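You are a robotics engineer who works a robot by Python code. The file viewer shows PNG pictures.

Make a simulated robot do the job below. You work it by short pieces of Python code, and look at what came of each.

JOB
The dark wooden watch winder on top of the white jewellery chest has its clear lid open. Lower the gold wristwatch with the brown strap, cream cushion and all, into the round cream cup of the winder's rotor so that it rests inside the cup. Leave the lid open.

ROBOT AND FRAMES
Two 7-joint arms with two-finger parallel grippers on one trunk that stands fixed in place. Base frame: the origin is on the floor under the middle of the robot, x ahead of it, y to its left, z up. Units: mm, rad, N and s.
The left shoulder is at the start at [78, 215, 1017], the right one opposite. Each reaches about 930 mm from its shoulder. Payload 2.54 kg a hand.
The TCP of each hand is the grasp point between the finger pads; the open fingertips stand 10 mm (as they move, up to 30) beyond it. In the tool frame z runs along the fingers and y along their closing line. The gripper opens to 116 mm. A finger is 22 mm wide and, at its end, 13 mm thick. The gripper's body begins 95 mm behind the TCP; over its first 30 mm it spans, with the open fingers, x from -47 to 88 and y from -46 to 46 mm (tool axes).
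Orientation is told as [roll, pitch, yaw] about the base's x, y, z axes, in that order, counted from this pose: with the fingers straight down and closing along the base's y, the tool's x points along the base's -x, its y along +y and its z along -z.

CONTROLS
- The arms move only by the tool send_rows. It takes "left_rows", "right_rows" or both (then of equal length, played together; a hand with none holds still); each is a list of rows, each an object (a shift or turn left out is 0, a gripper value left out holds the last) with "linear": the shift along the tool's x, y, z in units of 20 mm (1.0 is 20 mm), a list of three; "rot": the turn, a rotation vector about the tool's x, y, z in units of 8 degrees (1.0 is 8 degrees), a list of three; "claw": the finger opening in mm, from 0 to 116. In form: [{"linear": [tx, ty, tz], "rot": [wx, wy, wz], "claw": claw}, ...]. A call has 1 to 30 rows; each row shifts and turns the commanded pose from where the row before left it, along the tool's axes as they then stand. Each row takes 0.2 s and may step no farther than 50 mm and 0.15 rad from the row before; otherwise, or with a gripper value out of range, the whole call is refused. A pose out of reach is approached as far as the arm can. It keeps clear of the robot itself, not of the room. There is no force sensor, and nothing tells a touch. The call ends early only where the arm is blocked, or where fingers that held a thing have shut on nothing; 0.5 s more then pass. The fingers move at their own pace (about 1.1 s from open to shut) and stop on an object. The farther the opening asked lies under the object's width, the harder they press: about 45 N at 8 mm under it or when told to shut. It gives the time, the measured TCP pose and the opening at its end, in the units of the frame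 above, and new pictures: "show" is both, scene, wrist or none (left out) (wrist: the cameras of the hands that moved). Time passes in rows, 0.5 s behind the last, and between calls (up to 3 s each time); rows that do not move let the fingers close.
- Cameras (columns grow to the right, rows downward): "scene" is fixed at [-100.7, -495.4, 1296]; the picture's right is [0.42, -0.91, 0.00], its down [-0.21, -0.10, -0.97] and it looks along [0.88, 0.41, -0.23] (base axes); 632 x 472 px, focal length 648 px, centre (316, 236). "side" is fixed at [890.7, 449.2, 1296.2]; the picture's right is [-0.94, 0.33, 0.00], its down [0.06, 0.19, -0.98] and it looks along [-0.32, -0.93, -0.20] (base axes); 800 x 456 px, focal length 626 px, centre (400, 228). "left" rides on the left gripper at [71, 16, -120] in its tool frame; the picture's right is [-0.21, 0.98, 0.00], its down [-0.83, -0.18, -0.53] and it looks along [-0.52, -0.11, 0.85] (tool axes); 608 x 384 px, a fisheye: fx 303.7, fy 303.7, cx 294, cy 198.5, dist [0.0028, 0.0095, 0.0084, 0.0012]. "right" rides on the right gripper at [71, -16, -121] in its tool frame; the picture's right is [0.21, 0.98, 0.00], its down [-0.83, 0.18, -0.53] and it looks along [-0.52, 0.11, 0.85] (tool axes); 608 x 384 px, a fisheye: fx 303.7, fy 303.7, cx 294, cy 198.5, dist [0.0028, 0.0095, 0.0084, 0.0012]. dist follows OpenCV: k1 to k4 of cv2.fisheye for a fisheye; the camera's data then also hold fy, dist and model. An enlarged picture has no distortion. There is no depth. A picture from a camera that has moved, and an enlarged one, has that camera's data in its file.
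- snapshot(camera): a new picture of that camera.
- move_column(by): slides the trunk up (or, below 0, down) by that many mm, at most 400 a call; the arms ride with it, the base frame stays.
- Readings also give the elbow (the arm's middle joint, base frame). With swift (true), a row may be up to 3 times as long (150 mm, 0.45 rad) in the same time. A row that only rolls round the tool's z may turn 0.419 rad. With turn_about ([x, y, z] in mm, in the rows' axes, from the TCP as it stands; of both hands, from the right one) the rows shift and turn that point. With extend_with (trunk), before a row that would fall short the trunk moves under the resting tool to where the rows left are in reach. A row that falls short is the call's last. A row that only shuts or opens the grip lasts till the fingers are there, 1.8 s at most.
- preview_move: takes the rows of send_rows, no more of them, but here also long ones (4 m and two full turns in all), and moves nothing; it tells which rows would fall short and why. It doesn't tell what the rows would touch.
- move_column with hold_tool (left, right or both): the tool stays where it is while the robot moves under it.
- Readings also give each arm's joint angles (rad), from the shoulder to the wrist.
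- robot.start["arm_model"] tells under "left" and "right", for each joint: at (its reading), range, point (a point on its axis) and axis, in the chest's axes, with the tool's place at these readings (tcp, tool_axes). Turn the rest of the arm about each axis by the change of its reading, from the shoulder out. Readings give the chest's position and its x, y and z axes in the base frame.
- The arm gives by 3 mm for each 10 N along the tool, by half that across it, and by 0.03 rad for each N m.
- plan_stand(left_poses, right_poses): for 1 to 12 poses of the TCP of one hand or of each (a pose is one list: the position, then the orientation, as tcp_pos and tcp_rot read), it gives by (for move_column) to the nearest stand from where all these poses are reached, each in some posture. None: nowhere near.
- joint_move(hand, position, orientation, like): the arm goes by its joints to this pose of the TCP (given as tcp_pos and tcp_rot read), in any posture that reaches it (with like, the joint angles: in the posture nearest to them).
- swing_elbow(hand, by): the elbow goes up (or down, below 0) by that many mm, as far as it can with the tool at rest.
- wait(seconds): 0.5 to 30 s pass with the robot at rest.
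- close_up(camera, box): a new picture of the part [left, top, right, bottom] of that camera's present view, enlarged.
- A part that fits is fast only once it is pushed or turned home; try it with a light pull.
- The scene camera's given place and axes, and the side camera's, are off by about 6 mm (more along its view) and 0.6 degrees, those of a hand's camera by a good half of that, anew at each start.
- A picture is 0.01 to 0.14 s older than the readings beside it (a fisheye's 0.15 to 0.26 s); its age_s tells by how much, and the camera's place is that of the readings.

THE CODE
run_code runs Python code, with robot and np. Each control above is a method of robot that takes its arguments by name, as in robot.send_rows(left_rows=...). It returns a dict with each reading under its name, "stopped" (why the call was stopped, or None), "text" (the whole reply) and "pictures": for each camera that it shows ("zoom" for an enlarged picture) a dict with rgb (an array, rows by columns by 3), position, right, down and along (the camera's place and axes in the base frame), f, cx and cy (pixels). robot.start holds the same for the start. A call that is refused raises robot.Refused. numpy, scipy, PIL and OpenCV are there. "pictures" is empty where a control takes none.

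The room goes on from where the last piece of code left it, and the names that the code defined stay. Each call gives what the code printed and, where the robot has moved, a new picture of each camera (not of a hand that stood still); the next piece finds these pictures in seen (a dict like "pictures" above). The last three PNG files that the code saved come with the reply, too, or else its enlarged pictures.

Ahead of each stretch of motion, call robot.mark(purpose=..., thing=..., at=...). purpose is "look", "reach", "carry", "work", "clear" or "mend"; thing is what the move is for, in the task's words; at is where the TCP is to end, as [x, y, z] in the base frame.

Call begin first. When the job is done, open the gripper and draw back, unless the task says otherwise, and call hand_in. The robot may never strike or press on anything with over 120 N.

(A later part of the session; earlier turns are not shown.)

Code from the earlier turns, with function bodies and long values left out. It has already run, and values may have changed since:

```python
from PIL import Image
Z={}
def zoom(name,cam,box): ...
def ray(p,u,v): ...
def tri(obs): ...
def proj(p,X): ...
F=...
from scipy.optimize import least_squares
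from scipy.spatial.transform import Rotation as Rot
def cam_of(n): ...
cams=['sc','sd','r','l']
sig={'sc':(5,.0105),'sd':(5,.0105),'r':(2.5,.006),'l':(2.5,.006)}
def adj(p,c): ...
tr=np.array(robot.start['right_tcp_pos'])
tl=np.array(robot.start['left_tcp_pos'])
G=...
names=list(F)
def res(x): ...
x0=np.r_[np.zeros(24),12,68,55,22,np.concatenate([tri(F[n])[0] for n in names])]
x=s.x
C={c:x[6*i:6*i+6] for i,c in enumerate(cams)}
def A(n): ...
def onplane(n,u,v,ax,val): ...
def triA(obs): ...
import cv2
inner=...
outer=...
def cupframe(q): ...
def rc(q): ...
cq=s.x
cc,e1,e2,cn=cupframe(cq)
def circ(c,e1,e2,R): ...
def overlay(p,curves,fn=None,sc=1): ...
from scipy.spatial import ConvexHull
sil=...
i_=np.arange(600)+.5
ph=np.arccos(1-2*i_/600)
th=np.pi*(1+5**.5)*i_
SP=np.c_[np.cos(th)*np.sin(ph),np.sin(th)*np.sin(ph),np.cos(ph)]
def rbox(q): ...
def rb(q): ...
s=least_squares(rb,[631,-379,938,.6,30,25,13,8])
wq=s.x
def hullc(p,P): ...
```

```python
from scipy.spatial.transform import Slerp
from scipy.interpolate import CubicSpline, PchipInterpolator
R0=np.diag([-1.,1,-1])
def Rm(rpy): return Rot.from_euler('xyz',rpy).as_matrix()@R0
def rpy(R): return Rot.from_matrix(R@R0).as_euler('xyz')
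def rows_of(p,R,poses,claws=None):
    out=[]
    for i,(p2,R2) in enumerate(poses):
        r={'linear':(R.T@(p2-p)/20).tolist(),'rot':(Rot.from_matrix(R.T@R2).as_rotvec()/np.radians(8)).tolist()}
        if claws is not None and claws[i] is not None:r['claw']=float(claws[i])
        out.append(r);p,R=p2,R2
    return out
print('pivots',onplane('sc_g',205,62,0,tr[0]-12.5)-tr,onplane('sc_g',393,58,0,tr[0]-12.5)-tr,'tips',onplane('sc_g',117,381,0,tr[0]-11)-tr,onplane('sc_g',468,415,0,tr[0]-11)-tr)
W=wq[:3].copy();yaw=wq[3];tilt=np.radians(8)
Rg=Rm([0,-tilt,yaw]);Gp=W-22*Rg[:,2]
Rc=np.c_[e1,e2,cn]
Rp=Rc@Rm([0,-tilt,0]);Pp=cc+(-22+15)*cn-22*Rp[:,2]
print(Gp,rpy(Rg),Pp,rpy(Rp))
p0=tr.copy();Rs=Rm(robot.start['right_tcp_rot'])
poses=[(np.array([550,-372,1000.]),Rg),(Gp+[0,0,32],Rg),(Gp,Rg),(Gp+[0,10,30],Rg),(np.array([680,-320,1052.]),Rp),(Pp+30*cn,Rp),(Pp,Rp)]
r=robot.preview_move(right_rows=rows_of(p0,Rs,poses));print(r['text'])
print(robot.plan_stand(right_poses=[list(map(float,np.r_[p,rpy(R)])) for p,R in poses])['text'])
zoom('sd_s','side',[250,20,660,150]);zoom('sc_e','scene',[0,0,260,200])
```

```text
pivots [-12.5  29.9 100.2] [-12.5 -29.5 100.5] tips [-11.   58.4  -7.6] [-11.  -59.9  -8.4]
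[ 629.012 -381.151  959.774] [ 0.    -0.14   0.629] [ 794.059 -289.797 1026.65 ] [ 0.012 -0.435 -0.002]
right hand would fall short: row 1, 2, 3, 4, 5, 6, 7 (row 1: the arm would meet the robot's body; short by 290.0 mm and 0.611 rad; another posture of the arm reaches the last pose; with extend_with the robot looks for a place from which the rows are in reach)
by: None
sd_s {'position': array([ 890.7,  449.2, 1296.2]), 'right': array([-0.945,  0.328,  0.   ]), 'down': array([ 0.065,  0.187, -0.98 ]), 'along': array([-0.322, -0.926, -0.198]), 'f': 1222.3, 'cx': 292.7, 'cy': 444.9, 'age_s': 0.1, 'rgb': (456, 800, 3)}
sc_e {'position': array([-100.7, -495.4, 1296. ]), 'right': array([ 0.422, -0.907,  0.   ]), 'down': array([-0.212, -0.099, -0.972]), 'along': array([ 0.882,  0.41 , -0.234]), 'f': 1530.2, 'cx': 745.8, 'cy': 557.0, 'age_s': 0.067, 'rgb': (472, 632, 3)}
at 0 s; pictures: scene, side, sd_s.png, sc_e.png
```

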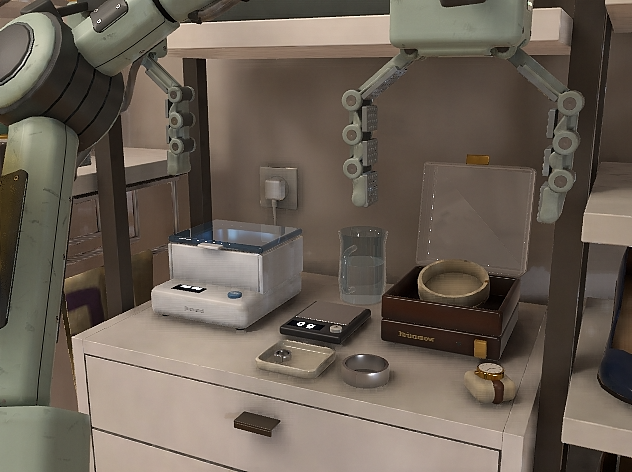

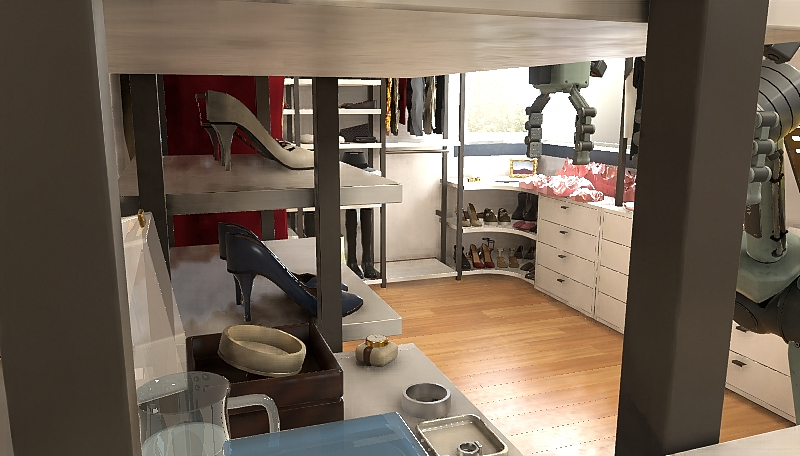

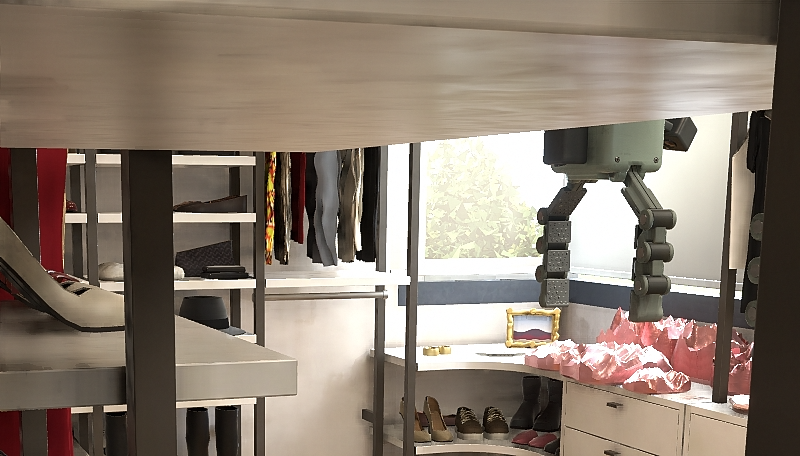

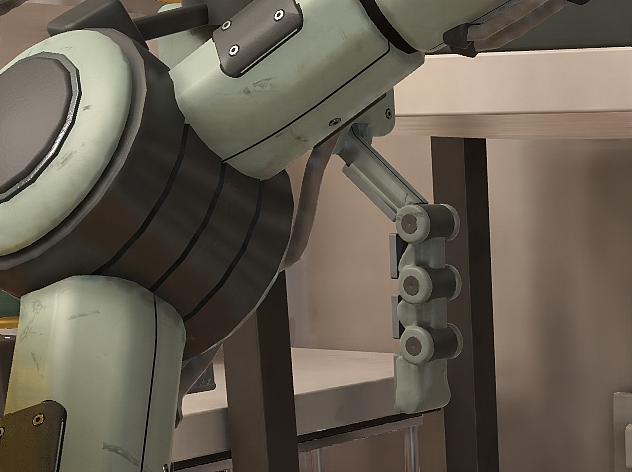

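```python
for p,R in poses: print(p,robot.plan_stand(right_poses=[list(map(float,np.r_[p,rpy(R)]))])['text'])
for d in([0,0,-100],[0,0,-200],[50,0,-150],[100,0,-200],[100,-40,-150],[0,-40,-60]):
    for R in (Rs,Rg):
        print(d,R is Rg,robot.preview_move(right_rows=rows_of(p0,Rs,[(p0+d,R)]))['text'])
AM=robot.start['arm_model'];chest=np.array(robot.start['chest position'])
def fk(h,q,ch=None):
    m=AM[h];R=np.eye(3);t=np.zeros(3);pts=[];axs=[];ch=chest if ch is None else ch
    for i in range(7):
        a=np.array(m['axis'][i]);p=np.array(m['point'][i]);pts.append(R@p+t+ch);axs.append(R@a)
        Ri=Rot.from_rotvec(a/np.linalg.norm(a)*(q[i]-m['at'][i])).as_matrix();t=t+R@(p-Ri@p);R=R@Ri
    return R@m['tcp']+t+ch,R@np.array(m['tool_axes']).T,np.array(pts),np.array(axs)
_,_,pts,_=fk('right',robot.start['right_joint angles']);print(pts,np.linalg.norm(pts[3]-pts[1]),np.linalg.norm(pts[5]-pts[3]))
```

```text
[ 550. -372. 1000.] by: 0.0
[ 629.012 -381.151  991.774] by: 0.0
[ 629.012 -381.151  959.774] by: 0.0
[ 629.012 -371.151  989.774] by: 0.0
[ 680. -320. 1052.] by: 0.0
[ 785.314 -290.148 1055.345] by: None
[ 794.059 -289.797 1026.65 ] by: None
[0, 0, -100] False right hand would fall short: row 1 (row 1: the arm would meet the robot's body; short by 91.0 mm and 0.0 rad; another posture of the arm reaches the last pose; with extend_with the robot looks for a place from which the rows are in reach)
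[0, 0, -100] True right hand would fall short: row 1 (row 1: the arm would meet the robot's body; short by 90.0 mm and 0.576 rad; another posture of the arm reaches the last pose; with extend_with the robot looks for a place from which the rows are in reach)
[0, 0, -200] False right hand would fall short: row 1 (row 1: the arm would meet the robot's body; short by 190.0 mm and 0.0 rad; another posture of the arm reaches the last pose; with extend_with the robot looks for a place from which the rows are in reach)
[0, 0, -200] True right hand would fall short: row 1 (row 1: the arm would meet the robot's body; short by 188.0 mm and 0.593 rad; another posture of the arm reaches the last pose; with extend_with the robot looks for a place from which the rows are in reach)
[50, 0, -150] False right hand would fall short: row 1 (row 1: the arm would meet the robot's body; short by 148.0 mm and 0.0 rad; another posture of the arm reaches the last pose; with extend_with the robot looks for a place from which the rows are in reach)
[50, 0, -150] True right hand would fall short: row 1 (row 1: the arm would meet the robot's body; short by 146.0 mm and 0.593 rad; another posture of the arm reaches the last pose; with extend_with the robot looks for a place from which the rows are in reach)
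[100, 0, -200] False right hand would fall short: row 1 (row 1: the arm would meet the robot's body; short by 212.0 mm and 0.0 rad; another posture of the arm reaches the last pose; with extend_with the robot looks for a place from which the rows are in reach)
[100, 0, -200] True right hand would fall short: row 1 (row 1: the arm would meet the robot's body; short by 211.0 mm and 0.593 rad; another posture of the arm reaches the last pose; with extend_with the robot looks for a place from which the rows are in reach)
[100, -40, -150] False every row is in reach
[100, -40, -150] True every row is in reach
[0, -40, -60] False every row is in reach
[0, -40, -60] True every row is in reach
[[  78.2   -151.5   1017.2  ]
 [  78.2   -215.9   1017.2  ]
 [ 132.804 -175.576 1097.285]
 [ 263.118  -99.917 1291.553]
 [ 292.729 -187.219 1352.645]
 [ 334.249 -392.223 1451.329]
 [ 334.181 -392.272 1396.329]] 350.59403870052654 340.63255516561566
at 0 s; pictures: scene, side
```

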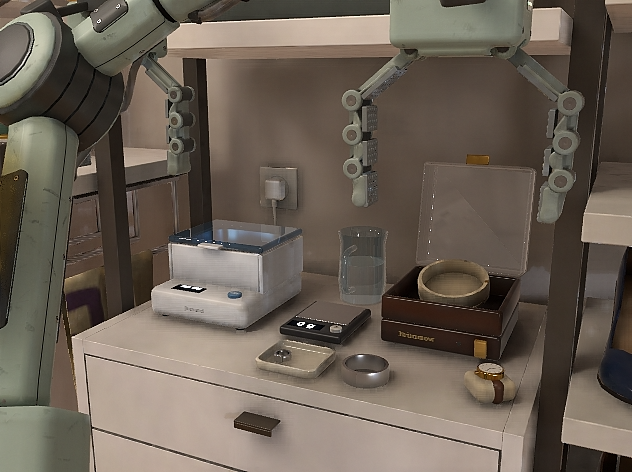

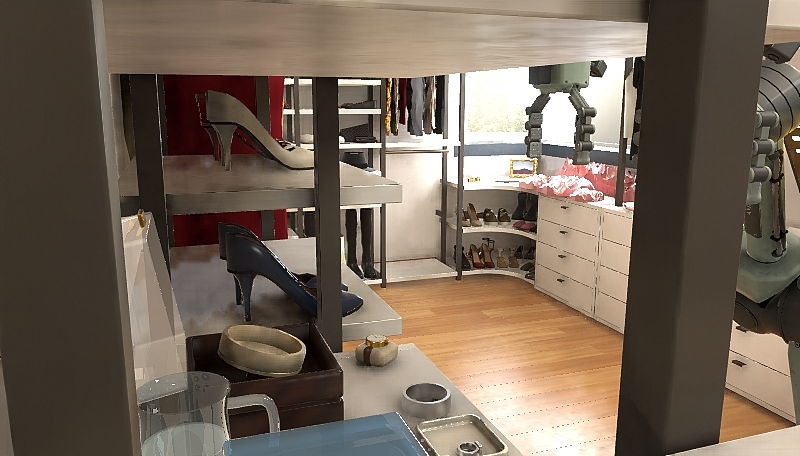

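```python
q=np.array(robot.start['right_joint angles'])
for a in(0.035,.2,.4,.6,.8):
    q[3]=a;_,_,pts,_=fk('right',q);print(a,np.linalg.norm(pts[5]-pts[1]))
for td in(8,12,16,20,25,30):
    t_=np.radians(td);Rg=Rm([0,-t_,yaw]);Gp=W-22*Rg[:,2]
    Rp=Rc@Rm([0,-t_,0]);Pp=cc+(-22+15)*cn-22*Rp[:,2]
    print(td,[robot.plan_stand(right_poses=[list(map(float,np.r_[p,rpy(Rp)]))])['text'] for p in(Pp,Pp+30*cn)],np.linalg.norm(Pp+30*cn-235*Rp[:,2]-pts[1]))
    poses=[(p0+[100,-40,-150],Rg),(np.array([550,-385,1000.]),Rg),(Gp+[0,0,32],Rg),(Gp,Rg),(Gp+[0,10,30],Rg),(np.array([680,-320,1052.]),Rp),(Pp+30*cn,Rp),(Pp,Rp)]
    print(robot.preview_move(right_rows=rows_of(p0,Rs,poses))['text'])
print('shelf corner',triA([('sd_s',335,152),('sc_s',540,53)]))
```

```text
0.035 690.6634888259729
0.2 690.6134003994132
0.4 684.258196232618
0.6 671.0675930449465
0.8 651.173476786206
8 ['by: None', 'by: None'] 662.3289154363806
right hand would fall short: row 7 (row 7: the arm would meet the other arm; short by 84.0 mm and 0.0 rad; another posture of the arm reaches the last pose; with extend_with the robot looks for a place from which the rows are in reach)
12 ['by: 0.0', 'by: 0.0'] 644.5676018905191
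right hand would fall short: row 6 (row 6: the arm would meet the robot's body; short by 7.0 mm and 0.052 rad; another posture of the arm reaches the last pose; with extend_with the robot looks for a place from which the rows are in reach)
16 ['by: 0.0', 'by: 0.0'] 626.9621238704556
right hand would fall short: row 6 (row 6: the arm would meet the robot's body; short by 25.0 mm and 0.175 rad; another posture of the arm reaches the last pose; with extend_with the robot looks for a place from which the rows are in reach)
20 ['by: 0.0', 'by: 0.0'] 609.6154428048327
right hand would fall short: row 6 (row 6: the arm would meet the robot's body; short by 29.0 mm and 0.192 rad; another posture of the arm reaches the last pose; with extend_with the robot looks for a place from which the rows are in reach)
25 ['by: 0.0', 'by: 0.0'] 588.4657511237251
right hand would fall short: row 6 (row 6: the arm would meet the robot's body; short by 37.0 mm and 0.262 rad; another posture of the arm reaches the last pose; with extend_with the robot looks for a place from which the rows are in reach)
30 ['by: 0.0', 'by: 0.0'] 568.1286597570916
right hand would fall short: row 6 (row 6: the arm would meet the robot's body; short by 40.0 mm and 0.279 rad; another posture of the arm reaches the last pose; with extend_with the robot looks for a place from which the rows are in reach)
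shelf corner (array([ 543. , -433.8, 1332. ]), [0.9, 0.9])
at 0 s; pictures: scene, side
```

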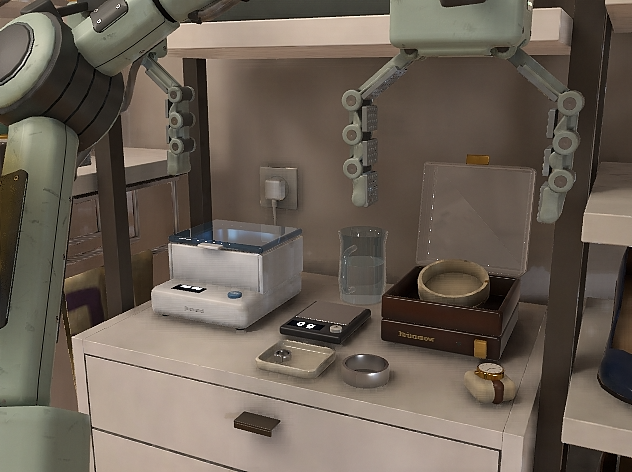

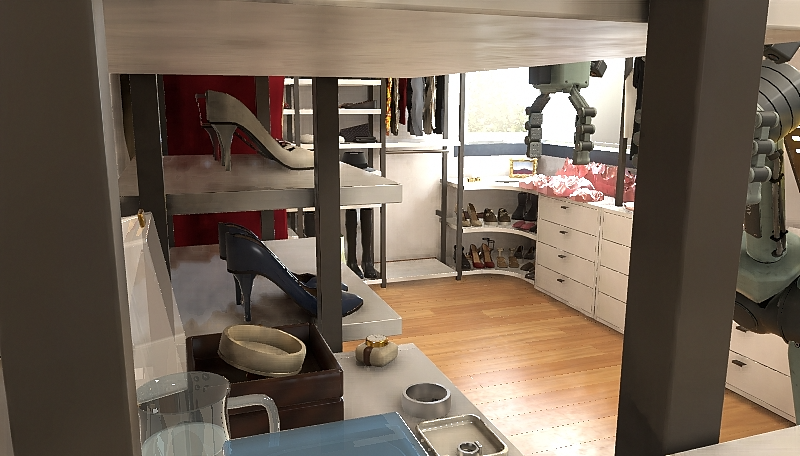

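```python
rg=np.array(AM['right']['range']);q0=np.array(robot.start['right_joint angles'])
def swivel(pts):
    s,e,w=pts[1],pts[3],pts[5];a=(w-s)/np.linalg.norm(w-s);up=np.array([0,0,1.])-a[2]*a;up/=np.linalg.norm(up);out=np.cross(a,up)
    return np.arctan2((e-s)@out,(e-s)@up)
def ik(p,R,sw,qi):
    def f(q):
        t,Rr,pts,_=fk('right',q);return np.r_[t-p,200*Rot.from_matrix(Rr@R.T).as_rotvec(),100*(swivel(pts)-sw)]
    s=least_squares(f,np.clip(qi,rg[:,0]+1e-3,rg[:,1]-1e-3),bounds=(rg[:,0],rg[:,1]));return s.x,s.cost
print('start swivel',np.degrees(swivel(fk('right',q0)[2])))
tilt=np.radians(10);Rg=Rm([0,-tilt,yaw]);Gp=W-22*Rg[:,2];Rp=Rc@Rm([0,-tilt,0]);Pp=cc+(-22+15)*cn-22*Rp[:,2]
P1=np.array([500,-378,1015.])
for sw in(0,15,30,45):
    print('sw',sw);q=q0
    for p,R in[(P1,Rg),(Gp,Rg),(Pp+30*cn,Rp),(Pp,Rp)]:
        q,c=ik(p,R,np.radians(sw),q);t,_,pts,ax=fk('right',q);print(q,round(c,2),pts[3].round(),pts[5].round(),ax[5])
q1,_=ik(P1,Rg,np.radians(20),q0)
for s_ in np.linspace(0,1,11):
    t,R,pts,_=fk('right',q0+(q1-q0)*s_);print(t.round(),rpy(R),pts[3].round(),pts[5].round())
```

```text
start swivel -65.95998444248912
sw 0
[2.854 0.005 2.566 1.693 0.377 1.163 1.815] 183.98 [ 193. -228. 1348.] [ 460. -413. 1246.] [0.626 0.754 0.2  ]
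[2.458 0.036 2.566 1.287 0.555 1.21  1.848] 632.87 [ 312. -239. 1277.] [ 589. -418. 1191.] [0.6   0.775 0.2  ]
[ 2.276 -0.063  2.566  0.753  0.671  1.197  2.767] 1327.42 [ 356. -205. 1231.] [ 679. -307. 1266.] [0.31  0.929 0.203]
[ 2.236 -0.069  2.566  0.77   0.691  1.148  2.753] 1367.79 [ 364. -203. 1220.] [ 688. -306. 1237.] [0.322 0.924 0.207]
sw 15
[2.883 0.048 2.566 1.705 0.37  1.152 1.799] 902.13 [ 184. -243. 1350.] [ 450. -427. 1244.] [0.631 0.738 0.24 ]
[2.47  0.053 2.566 1.299 0.565 1.206 1.827] 1850.18 [ 308. -245. 1280.] [ 583. -427. 1191.] [0.612 0.758 0.225]
[ 2.275 -0.051  2.566  0.748  0.684  1.205  2.753] 2988.13 [ 356. -209. 1231.] [ 678. -313. 1266.] [0.314 0.923 0.222]
[ 2.235 -0.057  2.566  0.763  0.703  1.157  2.74 ] 3051.6 [ 364. -207. 1220.] [ 688. -312. 1238.] [0.326 0.918 0.225]
sw 30
[2.92  0.094 2.566 1.725 0.359 1.133 1.784] 2146.12 [ 171. -259. 1352.] [ 437. -440. 1242.] [0.633 0.72  0.284]
[2.485 0.071 2.566 1.314 0.574 1.199 1.805] 3701.24 [ 304. -252. 1283.] [ 576. -435. 1191.] [0.624 0.74  0.251]
[ 2.276 -0.041  2.566  0.748  0.697  1.21   2.738] 5314.28 [ 356. -213. 1231.] [ 677. -320. 1266.] [0.319 0.916 0.242]
[ 2.235 -0.046  2.566  0.761  0.716  1.164  2.726] 5402.98 [ 364. -210. 1220.] [ 687. -318. 1238.] [0.331 0.912 0.243]
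sw 45
[2.967 0.146 2.566 1.753 0.342 1.105 1.771] 3887.14 [ 155. -277. 1354.] [ 422. -454. 1237.] [0.631 0.701 0.332]
[2.504 0.09  2.566 1.334 0.584 1.188 1.781] 6181.11 [ 299. -258. 1286.] [ 568. -444. 1190.] [0.637 0.719 0.279]
[ 2.279 -0.031  2.566  0.752  0.711  1.212  2.722] 8305.91 [ 355. -216. 1232.] [ 675. -326. 1266.] [0.326 0.908 0.263]
[ 2.237 -0.037  2.566  0.763  0.729  1.168  2.711] 8422.12 [ 364. -214. 1221.] [ 686. -324. 1238.] [0.337 0.904 0.262]
[ 334. -392. 1216.] [-0.001  0.     0.   ] [ 263. -100. 1292.] [ 334. -392. 1451.]
[ 342. -415. 1192.] [0.022 0.008 0.036] [ 258. -115. 1301.] [ 344. -420. 1427.]
[ 351. -432. 1166.] [0.043 0.01  0.08 ] [ 252. -130. 1310.] [ 354. -442. 1401.]
[ 362. -445. 1141.] [0.061 0.005 0.13 ] [ 245. -146. 1318.] [ 365. -459. 1375.]
[ 375. -453. 1115.] [ 0.076 -0.007  0.187] [ 237. -161. 1325.] [ 377. -471. 1349.]
[ 390. -455. 1091.] [ 0.087 -0.028  0.25 ] [ 229. -176. 1331.] [ 389. -477. 1325.]
[ 408. -452. 1069.] [ 0.092 -0.058  0.317] [ 220. -191. 1337.] [ 402. -477. 1302.]
[ 427. -444. 1049.] [ 0.09  -0.096  0.388] [ 211. -206. 1342.] [ 414. -472. 1282.]
[ 447. -431. 1034.] [ 0.079 -0.143  0.464] [ 201. -220. 1346.] [ 426. -463. 1265.]
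[ 469. -413. 1022.] [ 0.06  -0.197  0.543] [ 191. -234. 1349.] [ 437. -449. 1252.]
[ 491. -391. 1016.] [ 0.029 -0.258  0.628] [ 180. -249. 1351.] [ 446. -431. 1243.]
at 0 s; pictures: none, as the robot has not moved
```

```python
for sw,qi in[(-50,q0),(-35,q0),(-25,q0),(-15,q0),(60,[2,.8,-2,1.5,0,1.5,1.8]),(80,[2,.8,-2,1.5,0,1.5,1.8]),(100,[2,.8,-2,1.5,0,1.5,1.8])]:
    print('sw',sw);q=np.array(qi)
    for p,R in[(P1,Rg),(Gp,Rg),(np.array([680,-320,1052.]),Rp),(Pp+30*cn,Rp),(Pp,Rp)]:
        q,c=ik(p,R,np.radians(sw),q);t,_,pts,ax=fk('right',q);print(q,round(c,2),pts[3].round(),pts[5].round(),ax[5])
q1,_=ik(P1,Rg,np.radians(80),np.array([2,.8,-2,1.5,0,1.5,1.8]))
for s_ in np.linspace(0,1,11):
    t,R,pts,_=fk('right',q0+(q1-q0)*s_);print(t.round(),rpy(R),pts[3].round(),pts[5].round())
```

```text
sw -50
[ 2.473 -0.355  2.041  1.689  0.924  1.471  1.422] 0.0 [ 293. -111. 1274.] [ 467. -402. 1246.] [0.875 0.453 0.172]
[ 2.235 -0.198  2.135  1.278  1.004  1.423  1.65 ] 0.0 [ 358. -164. 1222.] [ 595. -406. 1191.] [0.747 0.642 0.173]
[ 2.414 -0.358  2.209  1.356  1.099  1.2    2.35 ] 0.0 [ 309. -108. 1258.] [ 574. -323. 1261.] [0.632 0.701 0.33 ]
[ 2.195 -0.188  2.229  0.78   1.005  1.269  2.692] 0.0 [ 367. -166. 1210.] [ 678. -293. 1264.] [0.385 0.9   0.207]
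[ 2.156 -0.194  2.236  0.799  1.024  1.22   2.677] 0.0 [ 374. -164. 1198.] [ 687. -293. 1236.] [0.396 0.893 0.213]
sw -35
[ 2.641 -0.249  2.268  1.689  0.729  1.325  1.558] 0.0 [ 254. -145. 1312.] [ 467. -402. 1246.] [0.804 0.569 0.174]
[ 2.355 -0.101  2.365  1.278  0.774  1.301  1.752] 0.0 [ 336. -194. 1254.] [ 595. -406. 1191.] [0.677 0.716 0.171]
[ 2.537 -0.246  2.452  1.356  0.852  1.063  2.453] 0.0 [ 286. -143. 1290.] [ 574. -323. 1261.] [0.564 0.771 0.297]
[ 2.265 -0.119  2.483  0.78   0.741  1.191  2.76 ] 0.0 [ 357. -186. 1228.] [ 678. -293. 1264.] [0.329 0.927 0.179]
[ 2.228 -0.123  2.49   0.799  0.756  1.14   2.747] 0.0 [ 364. -185. 1218.] [ 687. -293. 1236.] [0.339 0.922 0.184]
sw -25
[ 2.736 -0.16   2.406  1.689  0.584  1.245  1.667] 0.0 [ 229. -173. 1331.] [ 467. -402. 1246.] [0.736 0.655 0.173]
[ 2.422 -0.023  2.51   1.278  0.609  1.233  1.837] 0.0 [ 321. -220. 1270.] [ 595. -406. 1191.] [0.613 0.772 0.168]
[ 2.586 -0.176  2.566  1.354  0.717  1.007  2.519] 8.58 [ 275. -165. 1303.] [ 573. -325. 1262.] [0.516 0.811 0.277]
[ 2.282 -0.087  2.566  0.774  0.653  1.175  2.785] 36.86 [ 354. -196. 1233.] [ 678. -295. 1265.] [0.306 0.936 0.173]
[ 2.243 -0.092  2.566  0.793  0.674  1.125  2.77 ] 43.24 [ 362. -194. 1222.] [ 687. -295. 1236.] [0.318 0.931 0.179]
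sw -15
[ 2.817 -0.059  2.533  1.689  0.426  1.18   1.791] 0.0 [ 206. -207. 1344.] [ 467. -402. 1246.] [0.649 0.742 0.169]
[2.448 0.018 2.566 1.28  0.546 1.211 1.867] 52.92 [ 315. -233. 1275.] [ 594. -409. 1191.] [0.589 0.789 0.175]
[ 2.586 -0.159  2.566  1.347  0.723  1.018  2.504] 216.24 [ 276. -171. 1303.] [ 573. -332. 1262.] [0.519 0.802 0.296]
[ 2.279 -0.077  2.566  0.764  0.66   1.185  2.778] 331.68 [ 355. -200. 1232.] [ 679. -300. 1265.] [0.307 0.934 0.185]
[ 2.24  -0.082  2.566  0.782  0.681  1.136  2.764] 350.99 [ 363. -198. 1221.] [ 688. -299. 1237.] [0.319 0.928 0.19 ]
sw 60
[ 2.8    0.983 -2.566  1.65  -0.971  1.549  2.892] 273.18 [ 162. -501. 1203.] [ 481. -392. 1249.] [-0.372  0.928  0.034]
[ 2.415  0.795 -2.494  1.279 -0.9    1.364  2.704] 0.0 [ 259. -457. 1196.] [ 595. -406. 1191.] [-0.195  0.978  0.074]
[ 2.481  0.62  -2.566  1.094 -0.654  1.226  3.002] 1953.27 [ 270. -410. 1237.] [ 608. -381. 1271.] [-0.135  0.98   0.149]
[ 1.991  0.186 -2.07   0.123 -1.029  1.555  3.002] 393.57 [ 399. -263. 1150.] [ 712. -307. 1279.] [0.055 0.996 0.074]
[ 1.946  0.186 -2.063  0.123 -1.031  1.517  3.002] 425.41 [ 405. -263. 1136.] [ 723. -307. 1250.] [0.056 0.995 0.077]
sw 80
[ 2.765  1.09  -2.449  1.689 -1.052  1.592  2.934] 0.0 [ 156. -520. 1173.] [ 467. -402. 1246.] [-0.411  0.911  0.036]
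[ 2.173  0.926 -2.027  1.279 -1.191  1.546  2.81 ] 0.0 [ 268. -485. 1137.] [ 595. -406. 1191.] [-0.297  0.953  0.057]
[ 2.462  0.689 -2.475  1.119 -0.729  1.233  3.002] 2935.95 [ 265. -429. 1224.] [ 601. -393. 1268.] [-0.165  0.972  0.166]
[ 1.907  0.139 -0.238  0.116 -2.862  1.644  3.002] 324.84 [ 400. -260. 1150.] [ 712. -302. 1279.] [0.088 0.994 0.072]
[ 1.862  0.139 -0.233  0.116 -2.862  1.605  3.002] 359.65 [ 405. -260. 1136.] [ 723. -302. 1250.] [0.089 0.993 0.073]
sw 100
[ 2.251  1.217 -1.758  1.677 -1.246  1.817  3.002] 15.95 [ 189. -537. 1102.] [ 468. -407. 1247.] [-0.491  0.871  0.03 ]
[ 1.828  0.962 -1.463  1.279 -1.466  1.751  2.86 ] 0.0 [ 287. -492. 1075.] [ 595. -406. 1191.] [-0.344  0.938  0.048]
[ 1.975  0.236 -0.893  0.117 -2.209  1.894  3.002] 3538.41 [ 389. -283. 1164.] [ 692. -347. 1307.] [0.116 0.989 0.089]
[ 1.906  0.139 -0.238  0.116 -2.862  1.644  3.002] 324.87 [ 400. -260. 1150.] [ 712. -302. 1279.] [0.088 0.994 0.072]
[ 1.862  0.139 -0.232  0.116 -2.862  1.605  3.002] 359.68 [ 405. -260. 1136.] [ 723. -302. 1250.] [0.089 0.993 0.073]
[ 334. -392. 1216.] [-0.001  0.     0.   ] [ 263. -100. 1292.] [ 334. -392. 1451.]
[ 180. -452. 1256.] [-0.099 -0.035 -0.593] [ 258. -148. 1311.] [ 186. -428. 1490.]
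[  26. -429. 1274.] [-0.152 -0.045 -1.2  ] [ 249. -195. 1323.] [  56. -407. 1506.]
[ -80. -336. 1281.] [-0.213 -0.029 -1.809] [ 239. -240. 1328.] [ -30. -341. 1511.]
[-106. -208. 1291.] [-0.307 -0.028 -2.412] [ 228. -284. 1327.] [ -55. -257. 1514.]
[ -47.  -91. 1304.] [-0.411 -0.08  -2.999] [ 218. -327. 1319.] [ -16. -182. 1519.]
[  81.  -28. 1313.] [-0.472 -0.19   2.718] [ 208. -369. 1305.] [  73. -142. 1519.]
[ 238.  -40. 1301.] [-0.445 -0.318  2.159] [ 198. -411. 1283.] [ 191. -151. 1503.]
[ 383. -121. 1250.] [-0.317 -0.392  1.597] [ 186. -451. 1254.] [ 312. -209. 1457.]
[ 477. -247. 1153.] [-0.139 -0.347  1.064] [ 172. -488. 1217.] [ 410. -300. 1372.]
[ 500. -378. 1015.] [ 0.    -0.175  0.629] [ 156. -520. 1173.] [ 467. -402. 1246.]
at 0 s; pictures: none, as the robot has not moved
```

```python
for yp in(0,15,36):
    Rp=Rc@Rm([0,-tilt,np.radians(yp)]);Pp=cc+(-22+15)*cn-22*Rp[:,2]
    Rmid=Slerp([0,1],Rot.from_matrix([Rg,Rp]))(.6).as_matrix()
    poses=[(p0+[100,-40,-150],Rg),(np.array([550,-385,1000.]),Rg),(Gp+[0,0,32],Rg),(Gp,Rg),(Gp+[0,5,30],Rg),(np.array([680,-345,1050.]),Rmid),(Pp+30*cn,Rp),(Pp,Rp)]
    rr=rows_of(p0,Rs,poses)
    print(yp,robot.preview_move(right_rows=rr)['text'])
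    for dy in(30,60,100):
        print('   left',dy,robot.preview_move(right_rows=rr,left_rows=[{'linear':[0,dy/20,1.5]}]+[{'linear':[0,0,0]}]*(len(rr)-1))['text'])
P1=np.array([490,-378,1015.])
q1,c=ik(P1,Rg,np.radians(-25),q0);print(q1,c)
for s_ in np.linspace(0,1,6):
    t,R,pts,_=fk('right',q0+(q1-q0)*s_);print(t.round(),rpy(R),pts[3].round(),pts[5].round())
```

```text
0 every row is in reach
   left 30 every row is in reach
   left 60 every row is in reach
   left 100 every row is in reach
15 every row is in reach
   left 30 every row is in reach
   left 60 every row is in reach
   left 100 every row is in reach
36 every row is in reach
   left 30 every row is in reach
   left 60 every row is in reach
   left 100 every row is in reach
[ 2.754 -0.17   2.396  1.721  0.584  1.24   1.65 ] 4.248641874189039e-25
[ 334. -392. 1216.] [-0.001  0.     0.   ] [ 263. -100. 1292.] [ 334. -392. 1451.]
[ 361. -418. 1173.] [ 0.016 -0.006  0.115] [ 257. -115. 1301.] [ 360. -422. 1408.]
[ 390. -429. 1129.] [ 0.029 -0.027  0.236] [ 250. -129. 1310.] [ 386. -437. 1363.]
[ 423. -426. 1085.] [ 0.033 -0.063  0.362] [ 242. -143. 1319.] [ 412. -439. 1320.]
[ 457. -409. 1047.] [ 0.025 -0.113  0.493] [ 233. -157. 1326.] [ 436. -427. 1280.]
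[ 490. -378. 1015.] [-0.    -0.175  0.629] [ 223. -170. 1333.] [ 457. -402. 1246.]
at 0 s; pictures: scene, side
```

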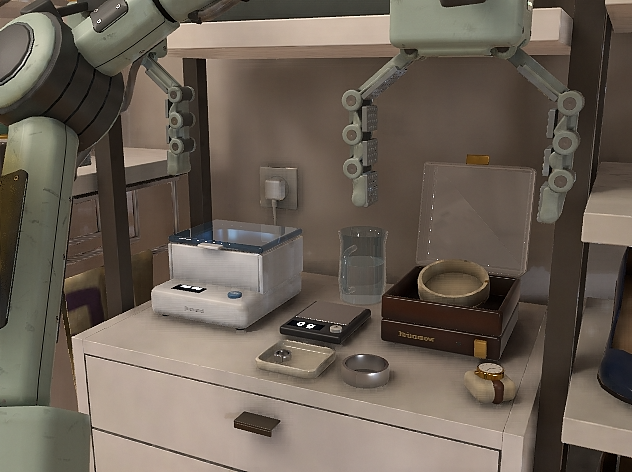

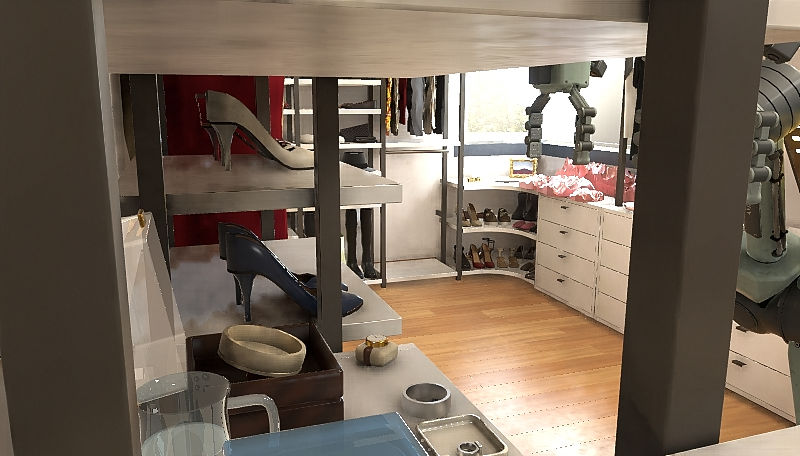

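```python
P1=np.array([505,-378,1012.])
q1,c=ik(P1,Rg,np.radians(-28),q0)
robot.mark(purpose='reach',thing='gold wristwatch on its cream cushion',at=Gp.round(1).tolist())
r=robot.joint_move(hand='right',position=P1.tolist(),orientation=rpy(Rg).tolist(),like=q1.tolist());print(r['text'])
```

```text
time: 1.9
left_tcp_pos: [405.5, -41.1, 1215.5]
left_tcp_rot: [0.0, -0.001, 0.0]
left_finger_gap: 116.1
left_joint angles: [2.478, 0.126, -1.541, 1.15, -0.745, 2.009, -1.906]
left_elbow: [291.0, 241.6, 1291.9]
right_tcp_pos: [505.2, -377.5, 1011.6]
right_tcp_rot: [-0.004, -0.178, 0.63]
right_finger_gap: 115.9
right_joint angles: [2.66, -0.218, 2.316, 1.681, 0.691, 1.29, 1.592]
right_elbow: [250.4, -151.0, 1319.2]
trunk travel left (down, up): [-253.0, 36.0]
chest position: [48.0, -0.8, 1017.4]
chest axes: [[1.0, 0.0, 0.0002], [0.0, 1.0, -0.0002], [-0.0002, 0.0002, 1.0]]
at 2 s; pictures: scene, right, side
```

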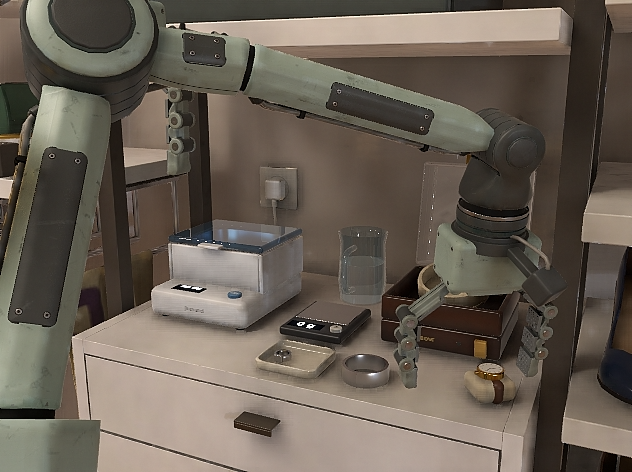

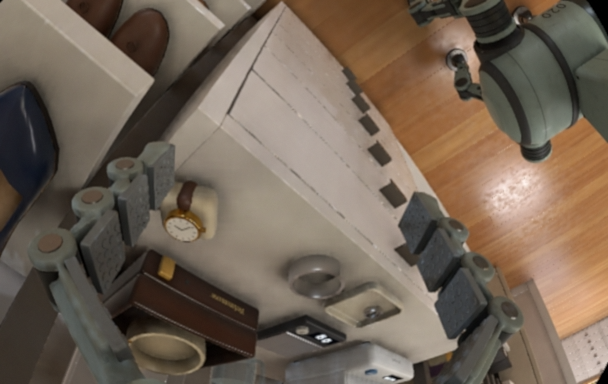

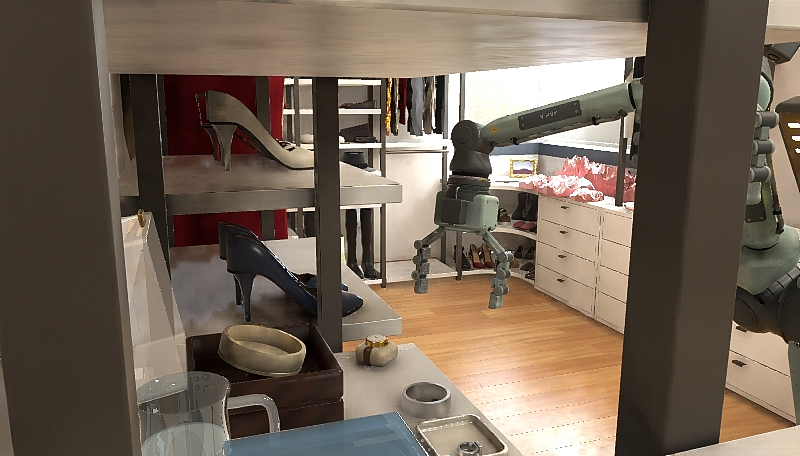

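```python
S1=r
zoom('sc_g1','scene',[380,200,600,410]);zoom('sd_g1','side',[380,205,560,315]);zoom('r_w1','right',[130,160,250,290])
def pose(r): return np.array(r['right_tcp_pos']),Rm(r['right_tcp_rot'])
p1,R1=pose(S1)
for k,sx in(('sc_g1',1),('sd_g1',-1)):
    for sy in(1,-1): print(k,sy,[proj(A(k),p1+R1@[sx*x[24],sy*x[25],-(x[26]-j*x[27])]).round(1).tolist() for j in range(3)])
print(proj(Z['r_w1'],[631.4,-378.9,960.3]))
```

```text
sc_g1 {'position': array([-100.7, -495.4, 1296. ]), 'right': array([ 0.422, -0.907,  0.   ]), 'down': array([-0.212, -0.099, -0.972]), 'along': array([ 0.882,  0.41 , -0.234]), 'f': 1457.4, 'cx': -75.1, 'cy': 80.9, 'age_s': 0.067, 'rgb': (472, 632, 3)}
sd_g1 {'position': array([ 890.7,  449.2, 1296.2]), 'right': array([-0.945,  0.328,  0.   ]), 'down': array([ 0.065,  0.187, -0.98 ]), 'along': array([-0.322, -0.926, -0.198]), 'f': 2596.8, 'cx': 109.8, 'cy': 95.3, 'age_s': 0.1, 'rgb': (456, 800, 3)}
r_w1 {'position': array([ 440. , -443.9, 1118.5]), 'right': array([-0.746,  0.664, -0.04 ]), 'down': array([0.474, 0.572, 0.669]), 'along': array([ 0.468,  0.481, -0.742]), 'f': 1249.6, 'cx': 781.7, 'cy': 176.3, 'age_s': 0.217, 'rgb': (608, 608, 3)}
sc_g1 1 [[139.9, 280.5], [134.8, 329.1], [129.8, 376.2]]
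sc_g1 -1 [[453.2, 256.9], [443.5, 303.9], [434.2, 349.5]]
sd_g1 1 [[529.4, 223.4], [521.5, 292.2], [513.6, 360.7]]
sd_g1 -1 [[182.6, 168.5], [175.8, 231.7], [169.0, 294.8]]
[291.457 291.47 ]
at 2 s; pictures: sc_g1.png, sd_g1.png, r_w1.png
```

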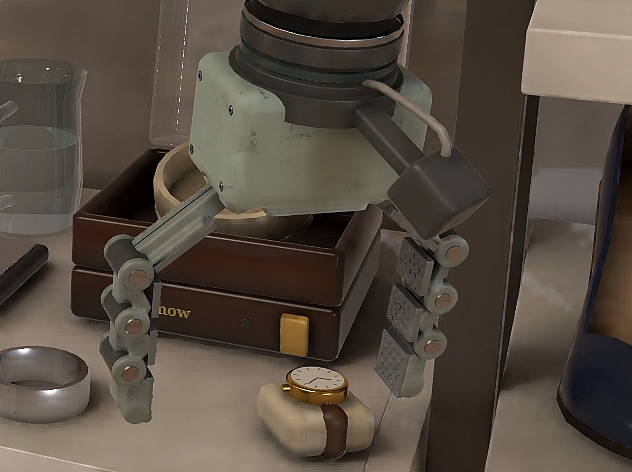

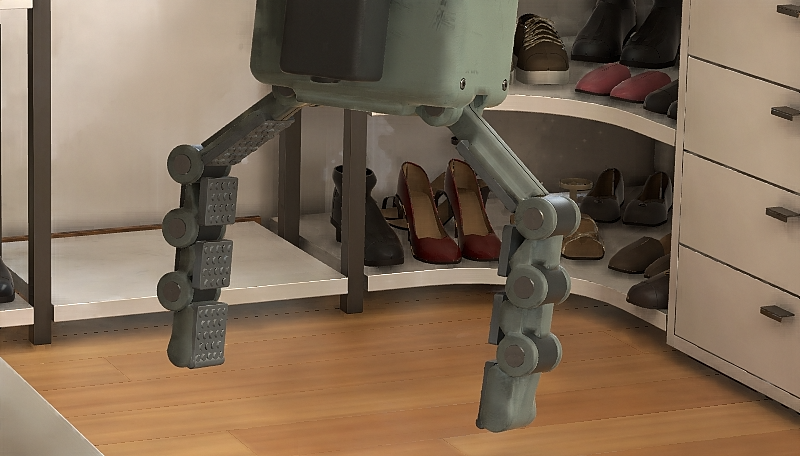

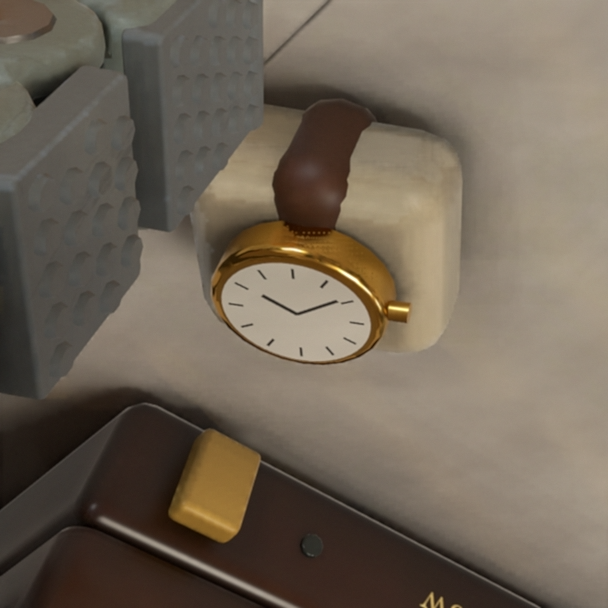

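```python
zoom('r_c1','right',[110,290,340,384]); zoom('r_k1','right',[160,70,360,310])
def adj(p,c):
    B=np.c_[p['right'],p['down'],p['along']];R=Rot.from_rotvec(B@c[3:]).as_matrix();q=dict(p)
    q['position']=p['position']+B@c[:3]
    for k in('right','down','along'):q[k]=R@p[k]
    return q
F['dial'].append(('r_w1',297,313));F['led'].append(('r_w1',312,545));F['crown'].append(('r_w1',409,313))
PS={'r0':(tr,Rs),'l0':(tl,Rm(robot.start['left_tcp_rot'])),'r1':(p1,R1)}
G2=[(z,'r0' if t is tr else 'l0',-sx,sy,k,u,v) for z,t,sx,sy,k,u,v in G]
for z,sx,sy,L in[('sc_g1',1,1,[(137,278),(134,327),(130,374)]),('sc_g1',1,-1,[(454,254),(443,301),(432,347)]),('sd_g1',-1,1,[(533,218),(523,287),(514,356)]),('sd_g1',-1,-1,[(182,164),(177,228),(171,291)])]:
    for k,(u,v) in enumerate(L):G2.append((z,'r1',sx,sy,k,u,v))
def bundle():
    global C,x,PT
    names=list(F)
    def res(x):
        C={c:x[6*i:6*i+6] for i,c in enumerate(cams)};g=x[24:28];P=x[28:].reshape(-1,3);r=[]
        AA={z:adj(Z[z],C[cam_of(z)]) for z in Z}
        for c in cams: r+=list(C[c][:3]/sig[c][0]/[1,1,1.5])+list(C[c][3:]/sig[c][1])
        for X,n in zip(P,names):
            for z,u,v in F[n]:
                p=AA[z];r+=list((proj(p,X)-[u,v])/p['f']*np.linalg.norm(X-p['position'])/0.5)
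        for z,ps,sx,sy,k,u,v in G2:
            t,R=PS[ps];X=t+R@[sx*g[0],sy*g[1],-(g[2]-k*g[3])];p=AA[z];r+=list((proj(p,X)-[u,v])/p['f']*np.linalg.norm(X-p['position'])/1.0)
        r+=[(g[0]-12)/2]
        return np.array(r)
    s=least_squares(res,np.r_[np.zeros(24),12,70,67,24,np.concatenate([tri(F[n])[0] for n in names])]);x=s.x
    print(s.cost,np.abs(s.fun).max());print(x[:24].reshape(4,6),x[24:28])
    PT=dict(zip(names,x[28:].reshape(-1,3)))
    for n in names:print(n,PT[n].round(1))
    C={c:x[6*i:6*i+6] for i,c in enumerate(cams)}
bundle()
wq=least_squares(rb,wq).x;print(wq)
cq=least_squares(rc,cq,diff_step=1e-5,x_scale=[1,1,1,.02,.02,1,1]).x;print(cq)
```

```text
r_c1 {'position': array([ 440. , -443.9, 1118.5]), 'right': array([-0.746,  0.664, -0.04 ]), 'down': array([0.474, 0.572, 0.669]), 'along': array([ 0.468,  0.481, -0.742]), 'f': 621.4, 'cx': 499.3, 'cy': -45.3, 'age_s': 0.217, 'rgb': (608, 608, 3)}
r_k1 {'position': array([ 440. , -443.9, 1118.5]), 'right': array([-0.746,  0.664, -0.04 ]), 'down': array([0.474, 0.572, 0.669]), 'along': array([ 0.468,  0.481, -0.742]), 'f': 678.7, 'cx': 395.1, 'cy': 327.9, 'age_s': 0.217, 'rgb': (608, 608, 3)}
27.930464085630717 2.1078481442100188
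[[-2.621 -6.439 -8.507 -0.007 -0.005 -0.001]
 [ 1.912 -4.934  0.375  0.     0.006 -0.003]
 [-2.928 -2.506  1.491 -0.001  0.004  0.001]
 [-0.051  2.159 -4.631 -0.002 -0.003 -0.006]] [11.739 71.023 70.84  23.974]
dial [ 630.4 -379.   962.6]
crown [ 618.9 -363.4  958.5]
dot [ 800.8 -338.4 1016.4]
led [ 722.1 -319.8  947.8]
tare [ 703.  -145.2  948.5]
pl_fr [ 726.1 -152.4  945.1]
pl_fl [726.6 -67.9 944.4]
pl_bl [804.  -67.7 945.7]
zero [704.2 -87.5 943.9]
bangle [ 613.1 -225.5  944.6]
ring [ 613.2 -106.   937.1]
corner [ 554.3 -431.   925.1]
corner2 [ 553.9 -409.1  925.1]
[ 630.528 -379.406  940.213    0.632   24.945   24.626   12.788    8.332]
[ 800.773 -289.61  1015.582   -0.304   -0.014   45.89    51.026]
at 2 s; pictures: r_c1.png, r_k1.png
```

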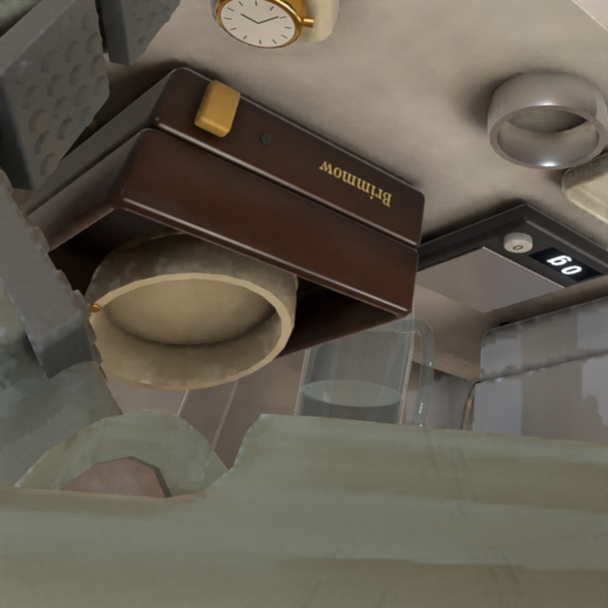

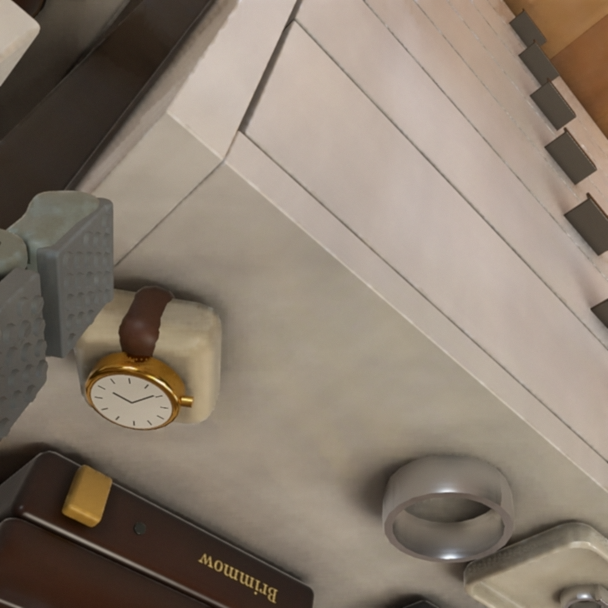

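```python
F['corner'].append(('r_k1',167,114));F['corner2'].append(('r_k1',224,161));F['bangle'].append(('r_k1',446,521));F['tare'].append(('r_c1',519,246));F['zero'].append(('r_c1',573,269));F['pl_fr'].append(('r_c1',483,247));F['dot'].append(('r_c1',94,308))
bundle()
wq=least_squares(rb,wq).x;print(wq)
cq=least_squares(rc,cq,diff_step=1e-5,x_scale=[1,1,1,.02,.02,1,1]).x;print(cq)
cc,e1,e2,cn=cupframe(cq);Rc=np.c_[e1,e2,cn]
W=wq[:3].copy();yaw=wq[3];Rg=Rm([0,-tilt,yaw]);Gp=W-21.5*Rg[:,2]
def path(pts,Rs_,n):
    pts=np.array(pts,float);d=np.r_[0,np.cumsum(np.linalg.norm(np.diff(pts,axis=0),axis=1))];d/=d[-1]
    f=PchipInterpolator(d,pts);Ra=Rs_[0];g=PchipInterpolator(d,[Rot.from_matrix(Ra.T@R).as_rotvec() for R in Rs_])
    u=np.arange(1,n+1)/n;u=u*u*(3-2*u)
    return [(f(t),Ra@Rot.from_rotvec(g(t)).as_matrix()) for t in u]
ap=path([p1,[590,-379,1001],Gp-28*Rg[:,2]+[-3,0,0],Gp-14*Rg[:,2],Gp],[R1,Rg,Rg,Rg,Rg],11)
Rp=Rc@Rm([0,-tilt,np.radians(15)]);Pp=cc+(-22+15)*cn-21.5*Rp[:,2];Rmid=Slerp([0,1],Rot.from_matrix([Rg,Rp]))(.6).as_matrix()
rest=[(Gp+[0,5,30],Rg),(np.array([680,-345,1052.]),Rmid),(Pp+30*cn,Rp),(Pp,Rp)]
t=robot.preview_move(right_rows=rows_of(p1,R1,ap+rest))['text'];print(t);print(np.array([a[0] for a in ap]).round(1))
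if t.startswith('every'):
    robot.mark(purpose='reach',thing='gold wristwatch on its cream cushion',at=Gp.round(1).tolist())
    S2=robot.send_rows(right_rows=rows_of(p1,R1,ap,[66]*11));print(S2['text'])
    zoom('sc_g2','scene',[415,305,565,417]);zoom('sd_g2','side',[290,285,465,385]);zoom('r_w2','right',[170,110,420,340])
```

```text
72.31757538672657 5.052313696986161
[[ -3.267  -5.521 -10.221  -0.005  -0.005  -0.002]
 [  4.107  -6.527   1.12   -0.001   0.004  -0.001]
 [ -2.101  -2.63   -1.597   0.      0.002   0.003]
 [ -0.749   0.38   -4.23   -0.005  -0.004  -0.007]] [12.258 71.129 71.213 23.986]
dial [ 630.3 -379.8  963.1]
crown [ 618.7 -364.1  958.9]
dot [ 800.3 -338.7 1017.8]
led [ 722.1 -320.7  948.5]
tare [ 701.4 -145.9  949.9]
pl_fr [ 725.  -153.1  946.5]
pl_fl [725.7 -68.7 945.6]
pl_bl [803.4 -68.6 946.8]
zero [702.2 -88.4 945.6]
bangle [ 612.8 -226.5  944.4]
ring [ 612.6 -106.5  937.9]
corner [ 554.4 -431.7  925.6]
corner2 [ 554.  -410.1  925.3]
[ 630.366 -380.134  940.666    0.629   25.179   24.802   12.884    8.722]
[ 800.578 -290.386 1016.493   -0.306   -0.014   45.945   51.086]
every row is in reach
[[ 508.8 -377.5 1011.6]
 [ 518.5 -377.5 1011.3]
 [ 532.8 -377.6 1010.3]
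 [ 550.2 -377.9 1008.2]
 [ 569.1 -378.3 1005.1]
 [ 588.3 -378.9 1001.4]
 [ 608.2 -382.5  996.3]
 [ 621.2 -385.2  988.3]
 [ 625.6 -383.6  974.5]
 [ 627.1 -382.7  965.3]
 [ 627.3 -382.3  961.8]]
time: 4.5
left_tcp_pos: [405.7, -41.3, 1215.4]
left_tcp_rot: [0.0, -0.001, 0.0]
left_finger_gap: 116.1
left_joint angles: [2.478, 0.126, -1.541, 1.15, -0.745, 2.011, -1.906]
left_elbow: [291.0, 241.6, 1291.9]
right_tcp_pos: [626.4, -383.2, 960.8]
right_tcp_rot: [0.005, -0.173, 0.628]
right_finger_gap: 66.4
right_joint angles: [2.306, -0.143, 2.26, 1.274, 0.873, 1.363, 1.702]
right_elbow: [346.2, -181.0, 1242.4]
right joints allow a turn about the tool's z of: [0.873, -4.887]
trunk travel left (down, up): [-253.0, 36.0]
chest position: [48.2, -0.9, 1017.2]
chest axes: [[1.0, 0.0, 0.0], [0.0, 1.0, 0.0], [0.0, 0.0, 1.0]]
sc_g2 {'position': array([-100.7, -495.4, 1296. ]), 'right': array([ 0.422, -0.907,  0.   ]), 'down': array([-0.212, -0.099, -0.972]), 'along': array([ 0.882,  0.41 , -0.234]), 'f': 2731.9, 'cx': -417.1, 'cy': -290.7, 'age_s': 0.096, 'rgb': (472, 632, 3)}
sd_g2 {'position': array([ 890.7,  449.2, 1296.2]), 'right': array([-0.945,  0.328,  0.   ]), 'down': array([ 0.065,  0.187, -0.98 ]), 'along': array([-0.322, -0.926, -0.198]), 'f': 2856.5, 'cx': 502.6, 'cy': -259.9, 'age_s': 0.062, 'rgb': (456, 800, 3)}
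r_w2 {'position': array([ 562.6, -449.5, 1069.6]), 'right': array([-0.746,  0.665, -0.031]), 'down': array([0.48 , 0.569, 0.668]), 'along': array([ 0.462,  0.483, -0.744]), 'f': 643.5, 'cx': 301.1, 'cy': 234.1, 'age_s': 0.212, 'rgb': (608, 608, 3)}
at 5 s; pictures: scene, right, side, sc_g2.png, sd_g2.png, r_w2.png
```

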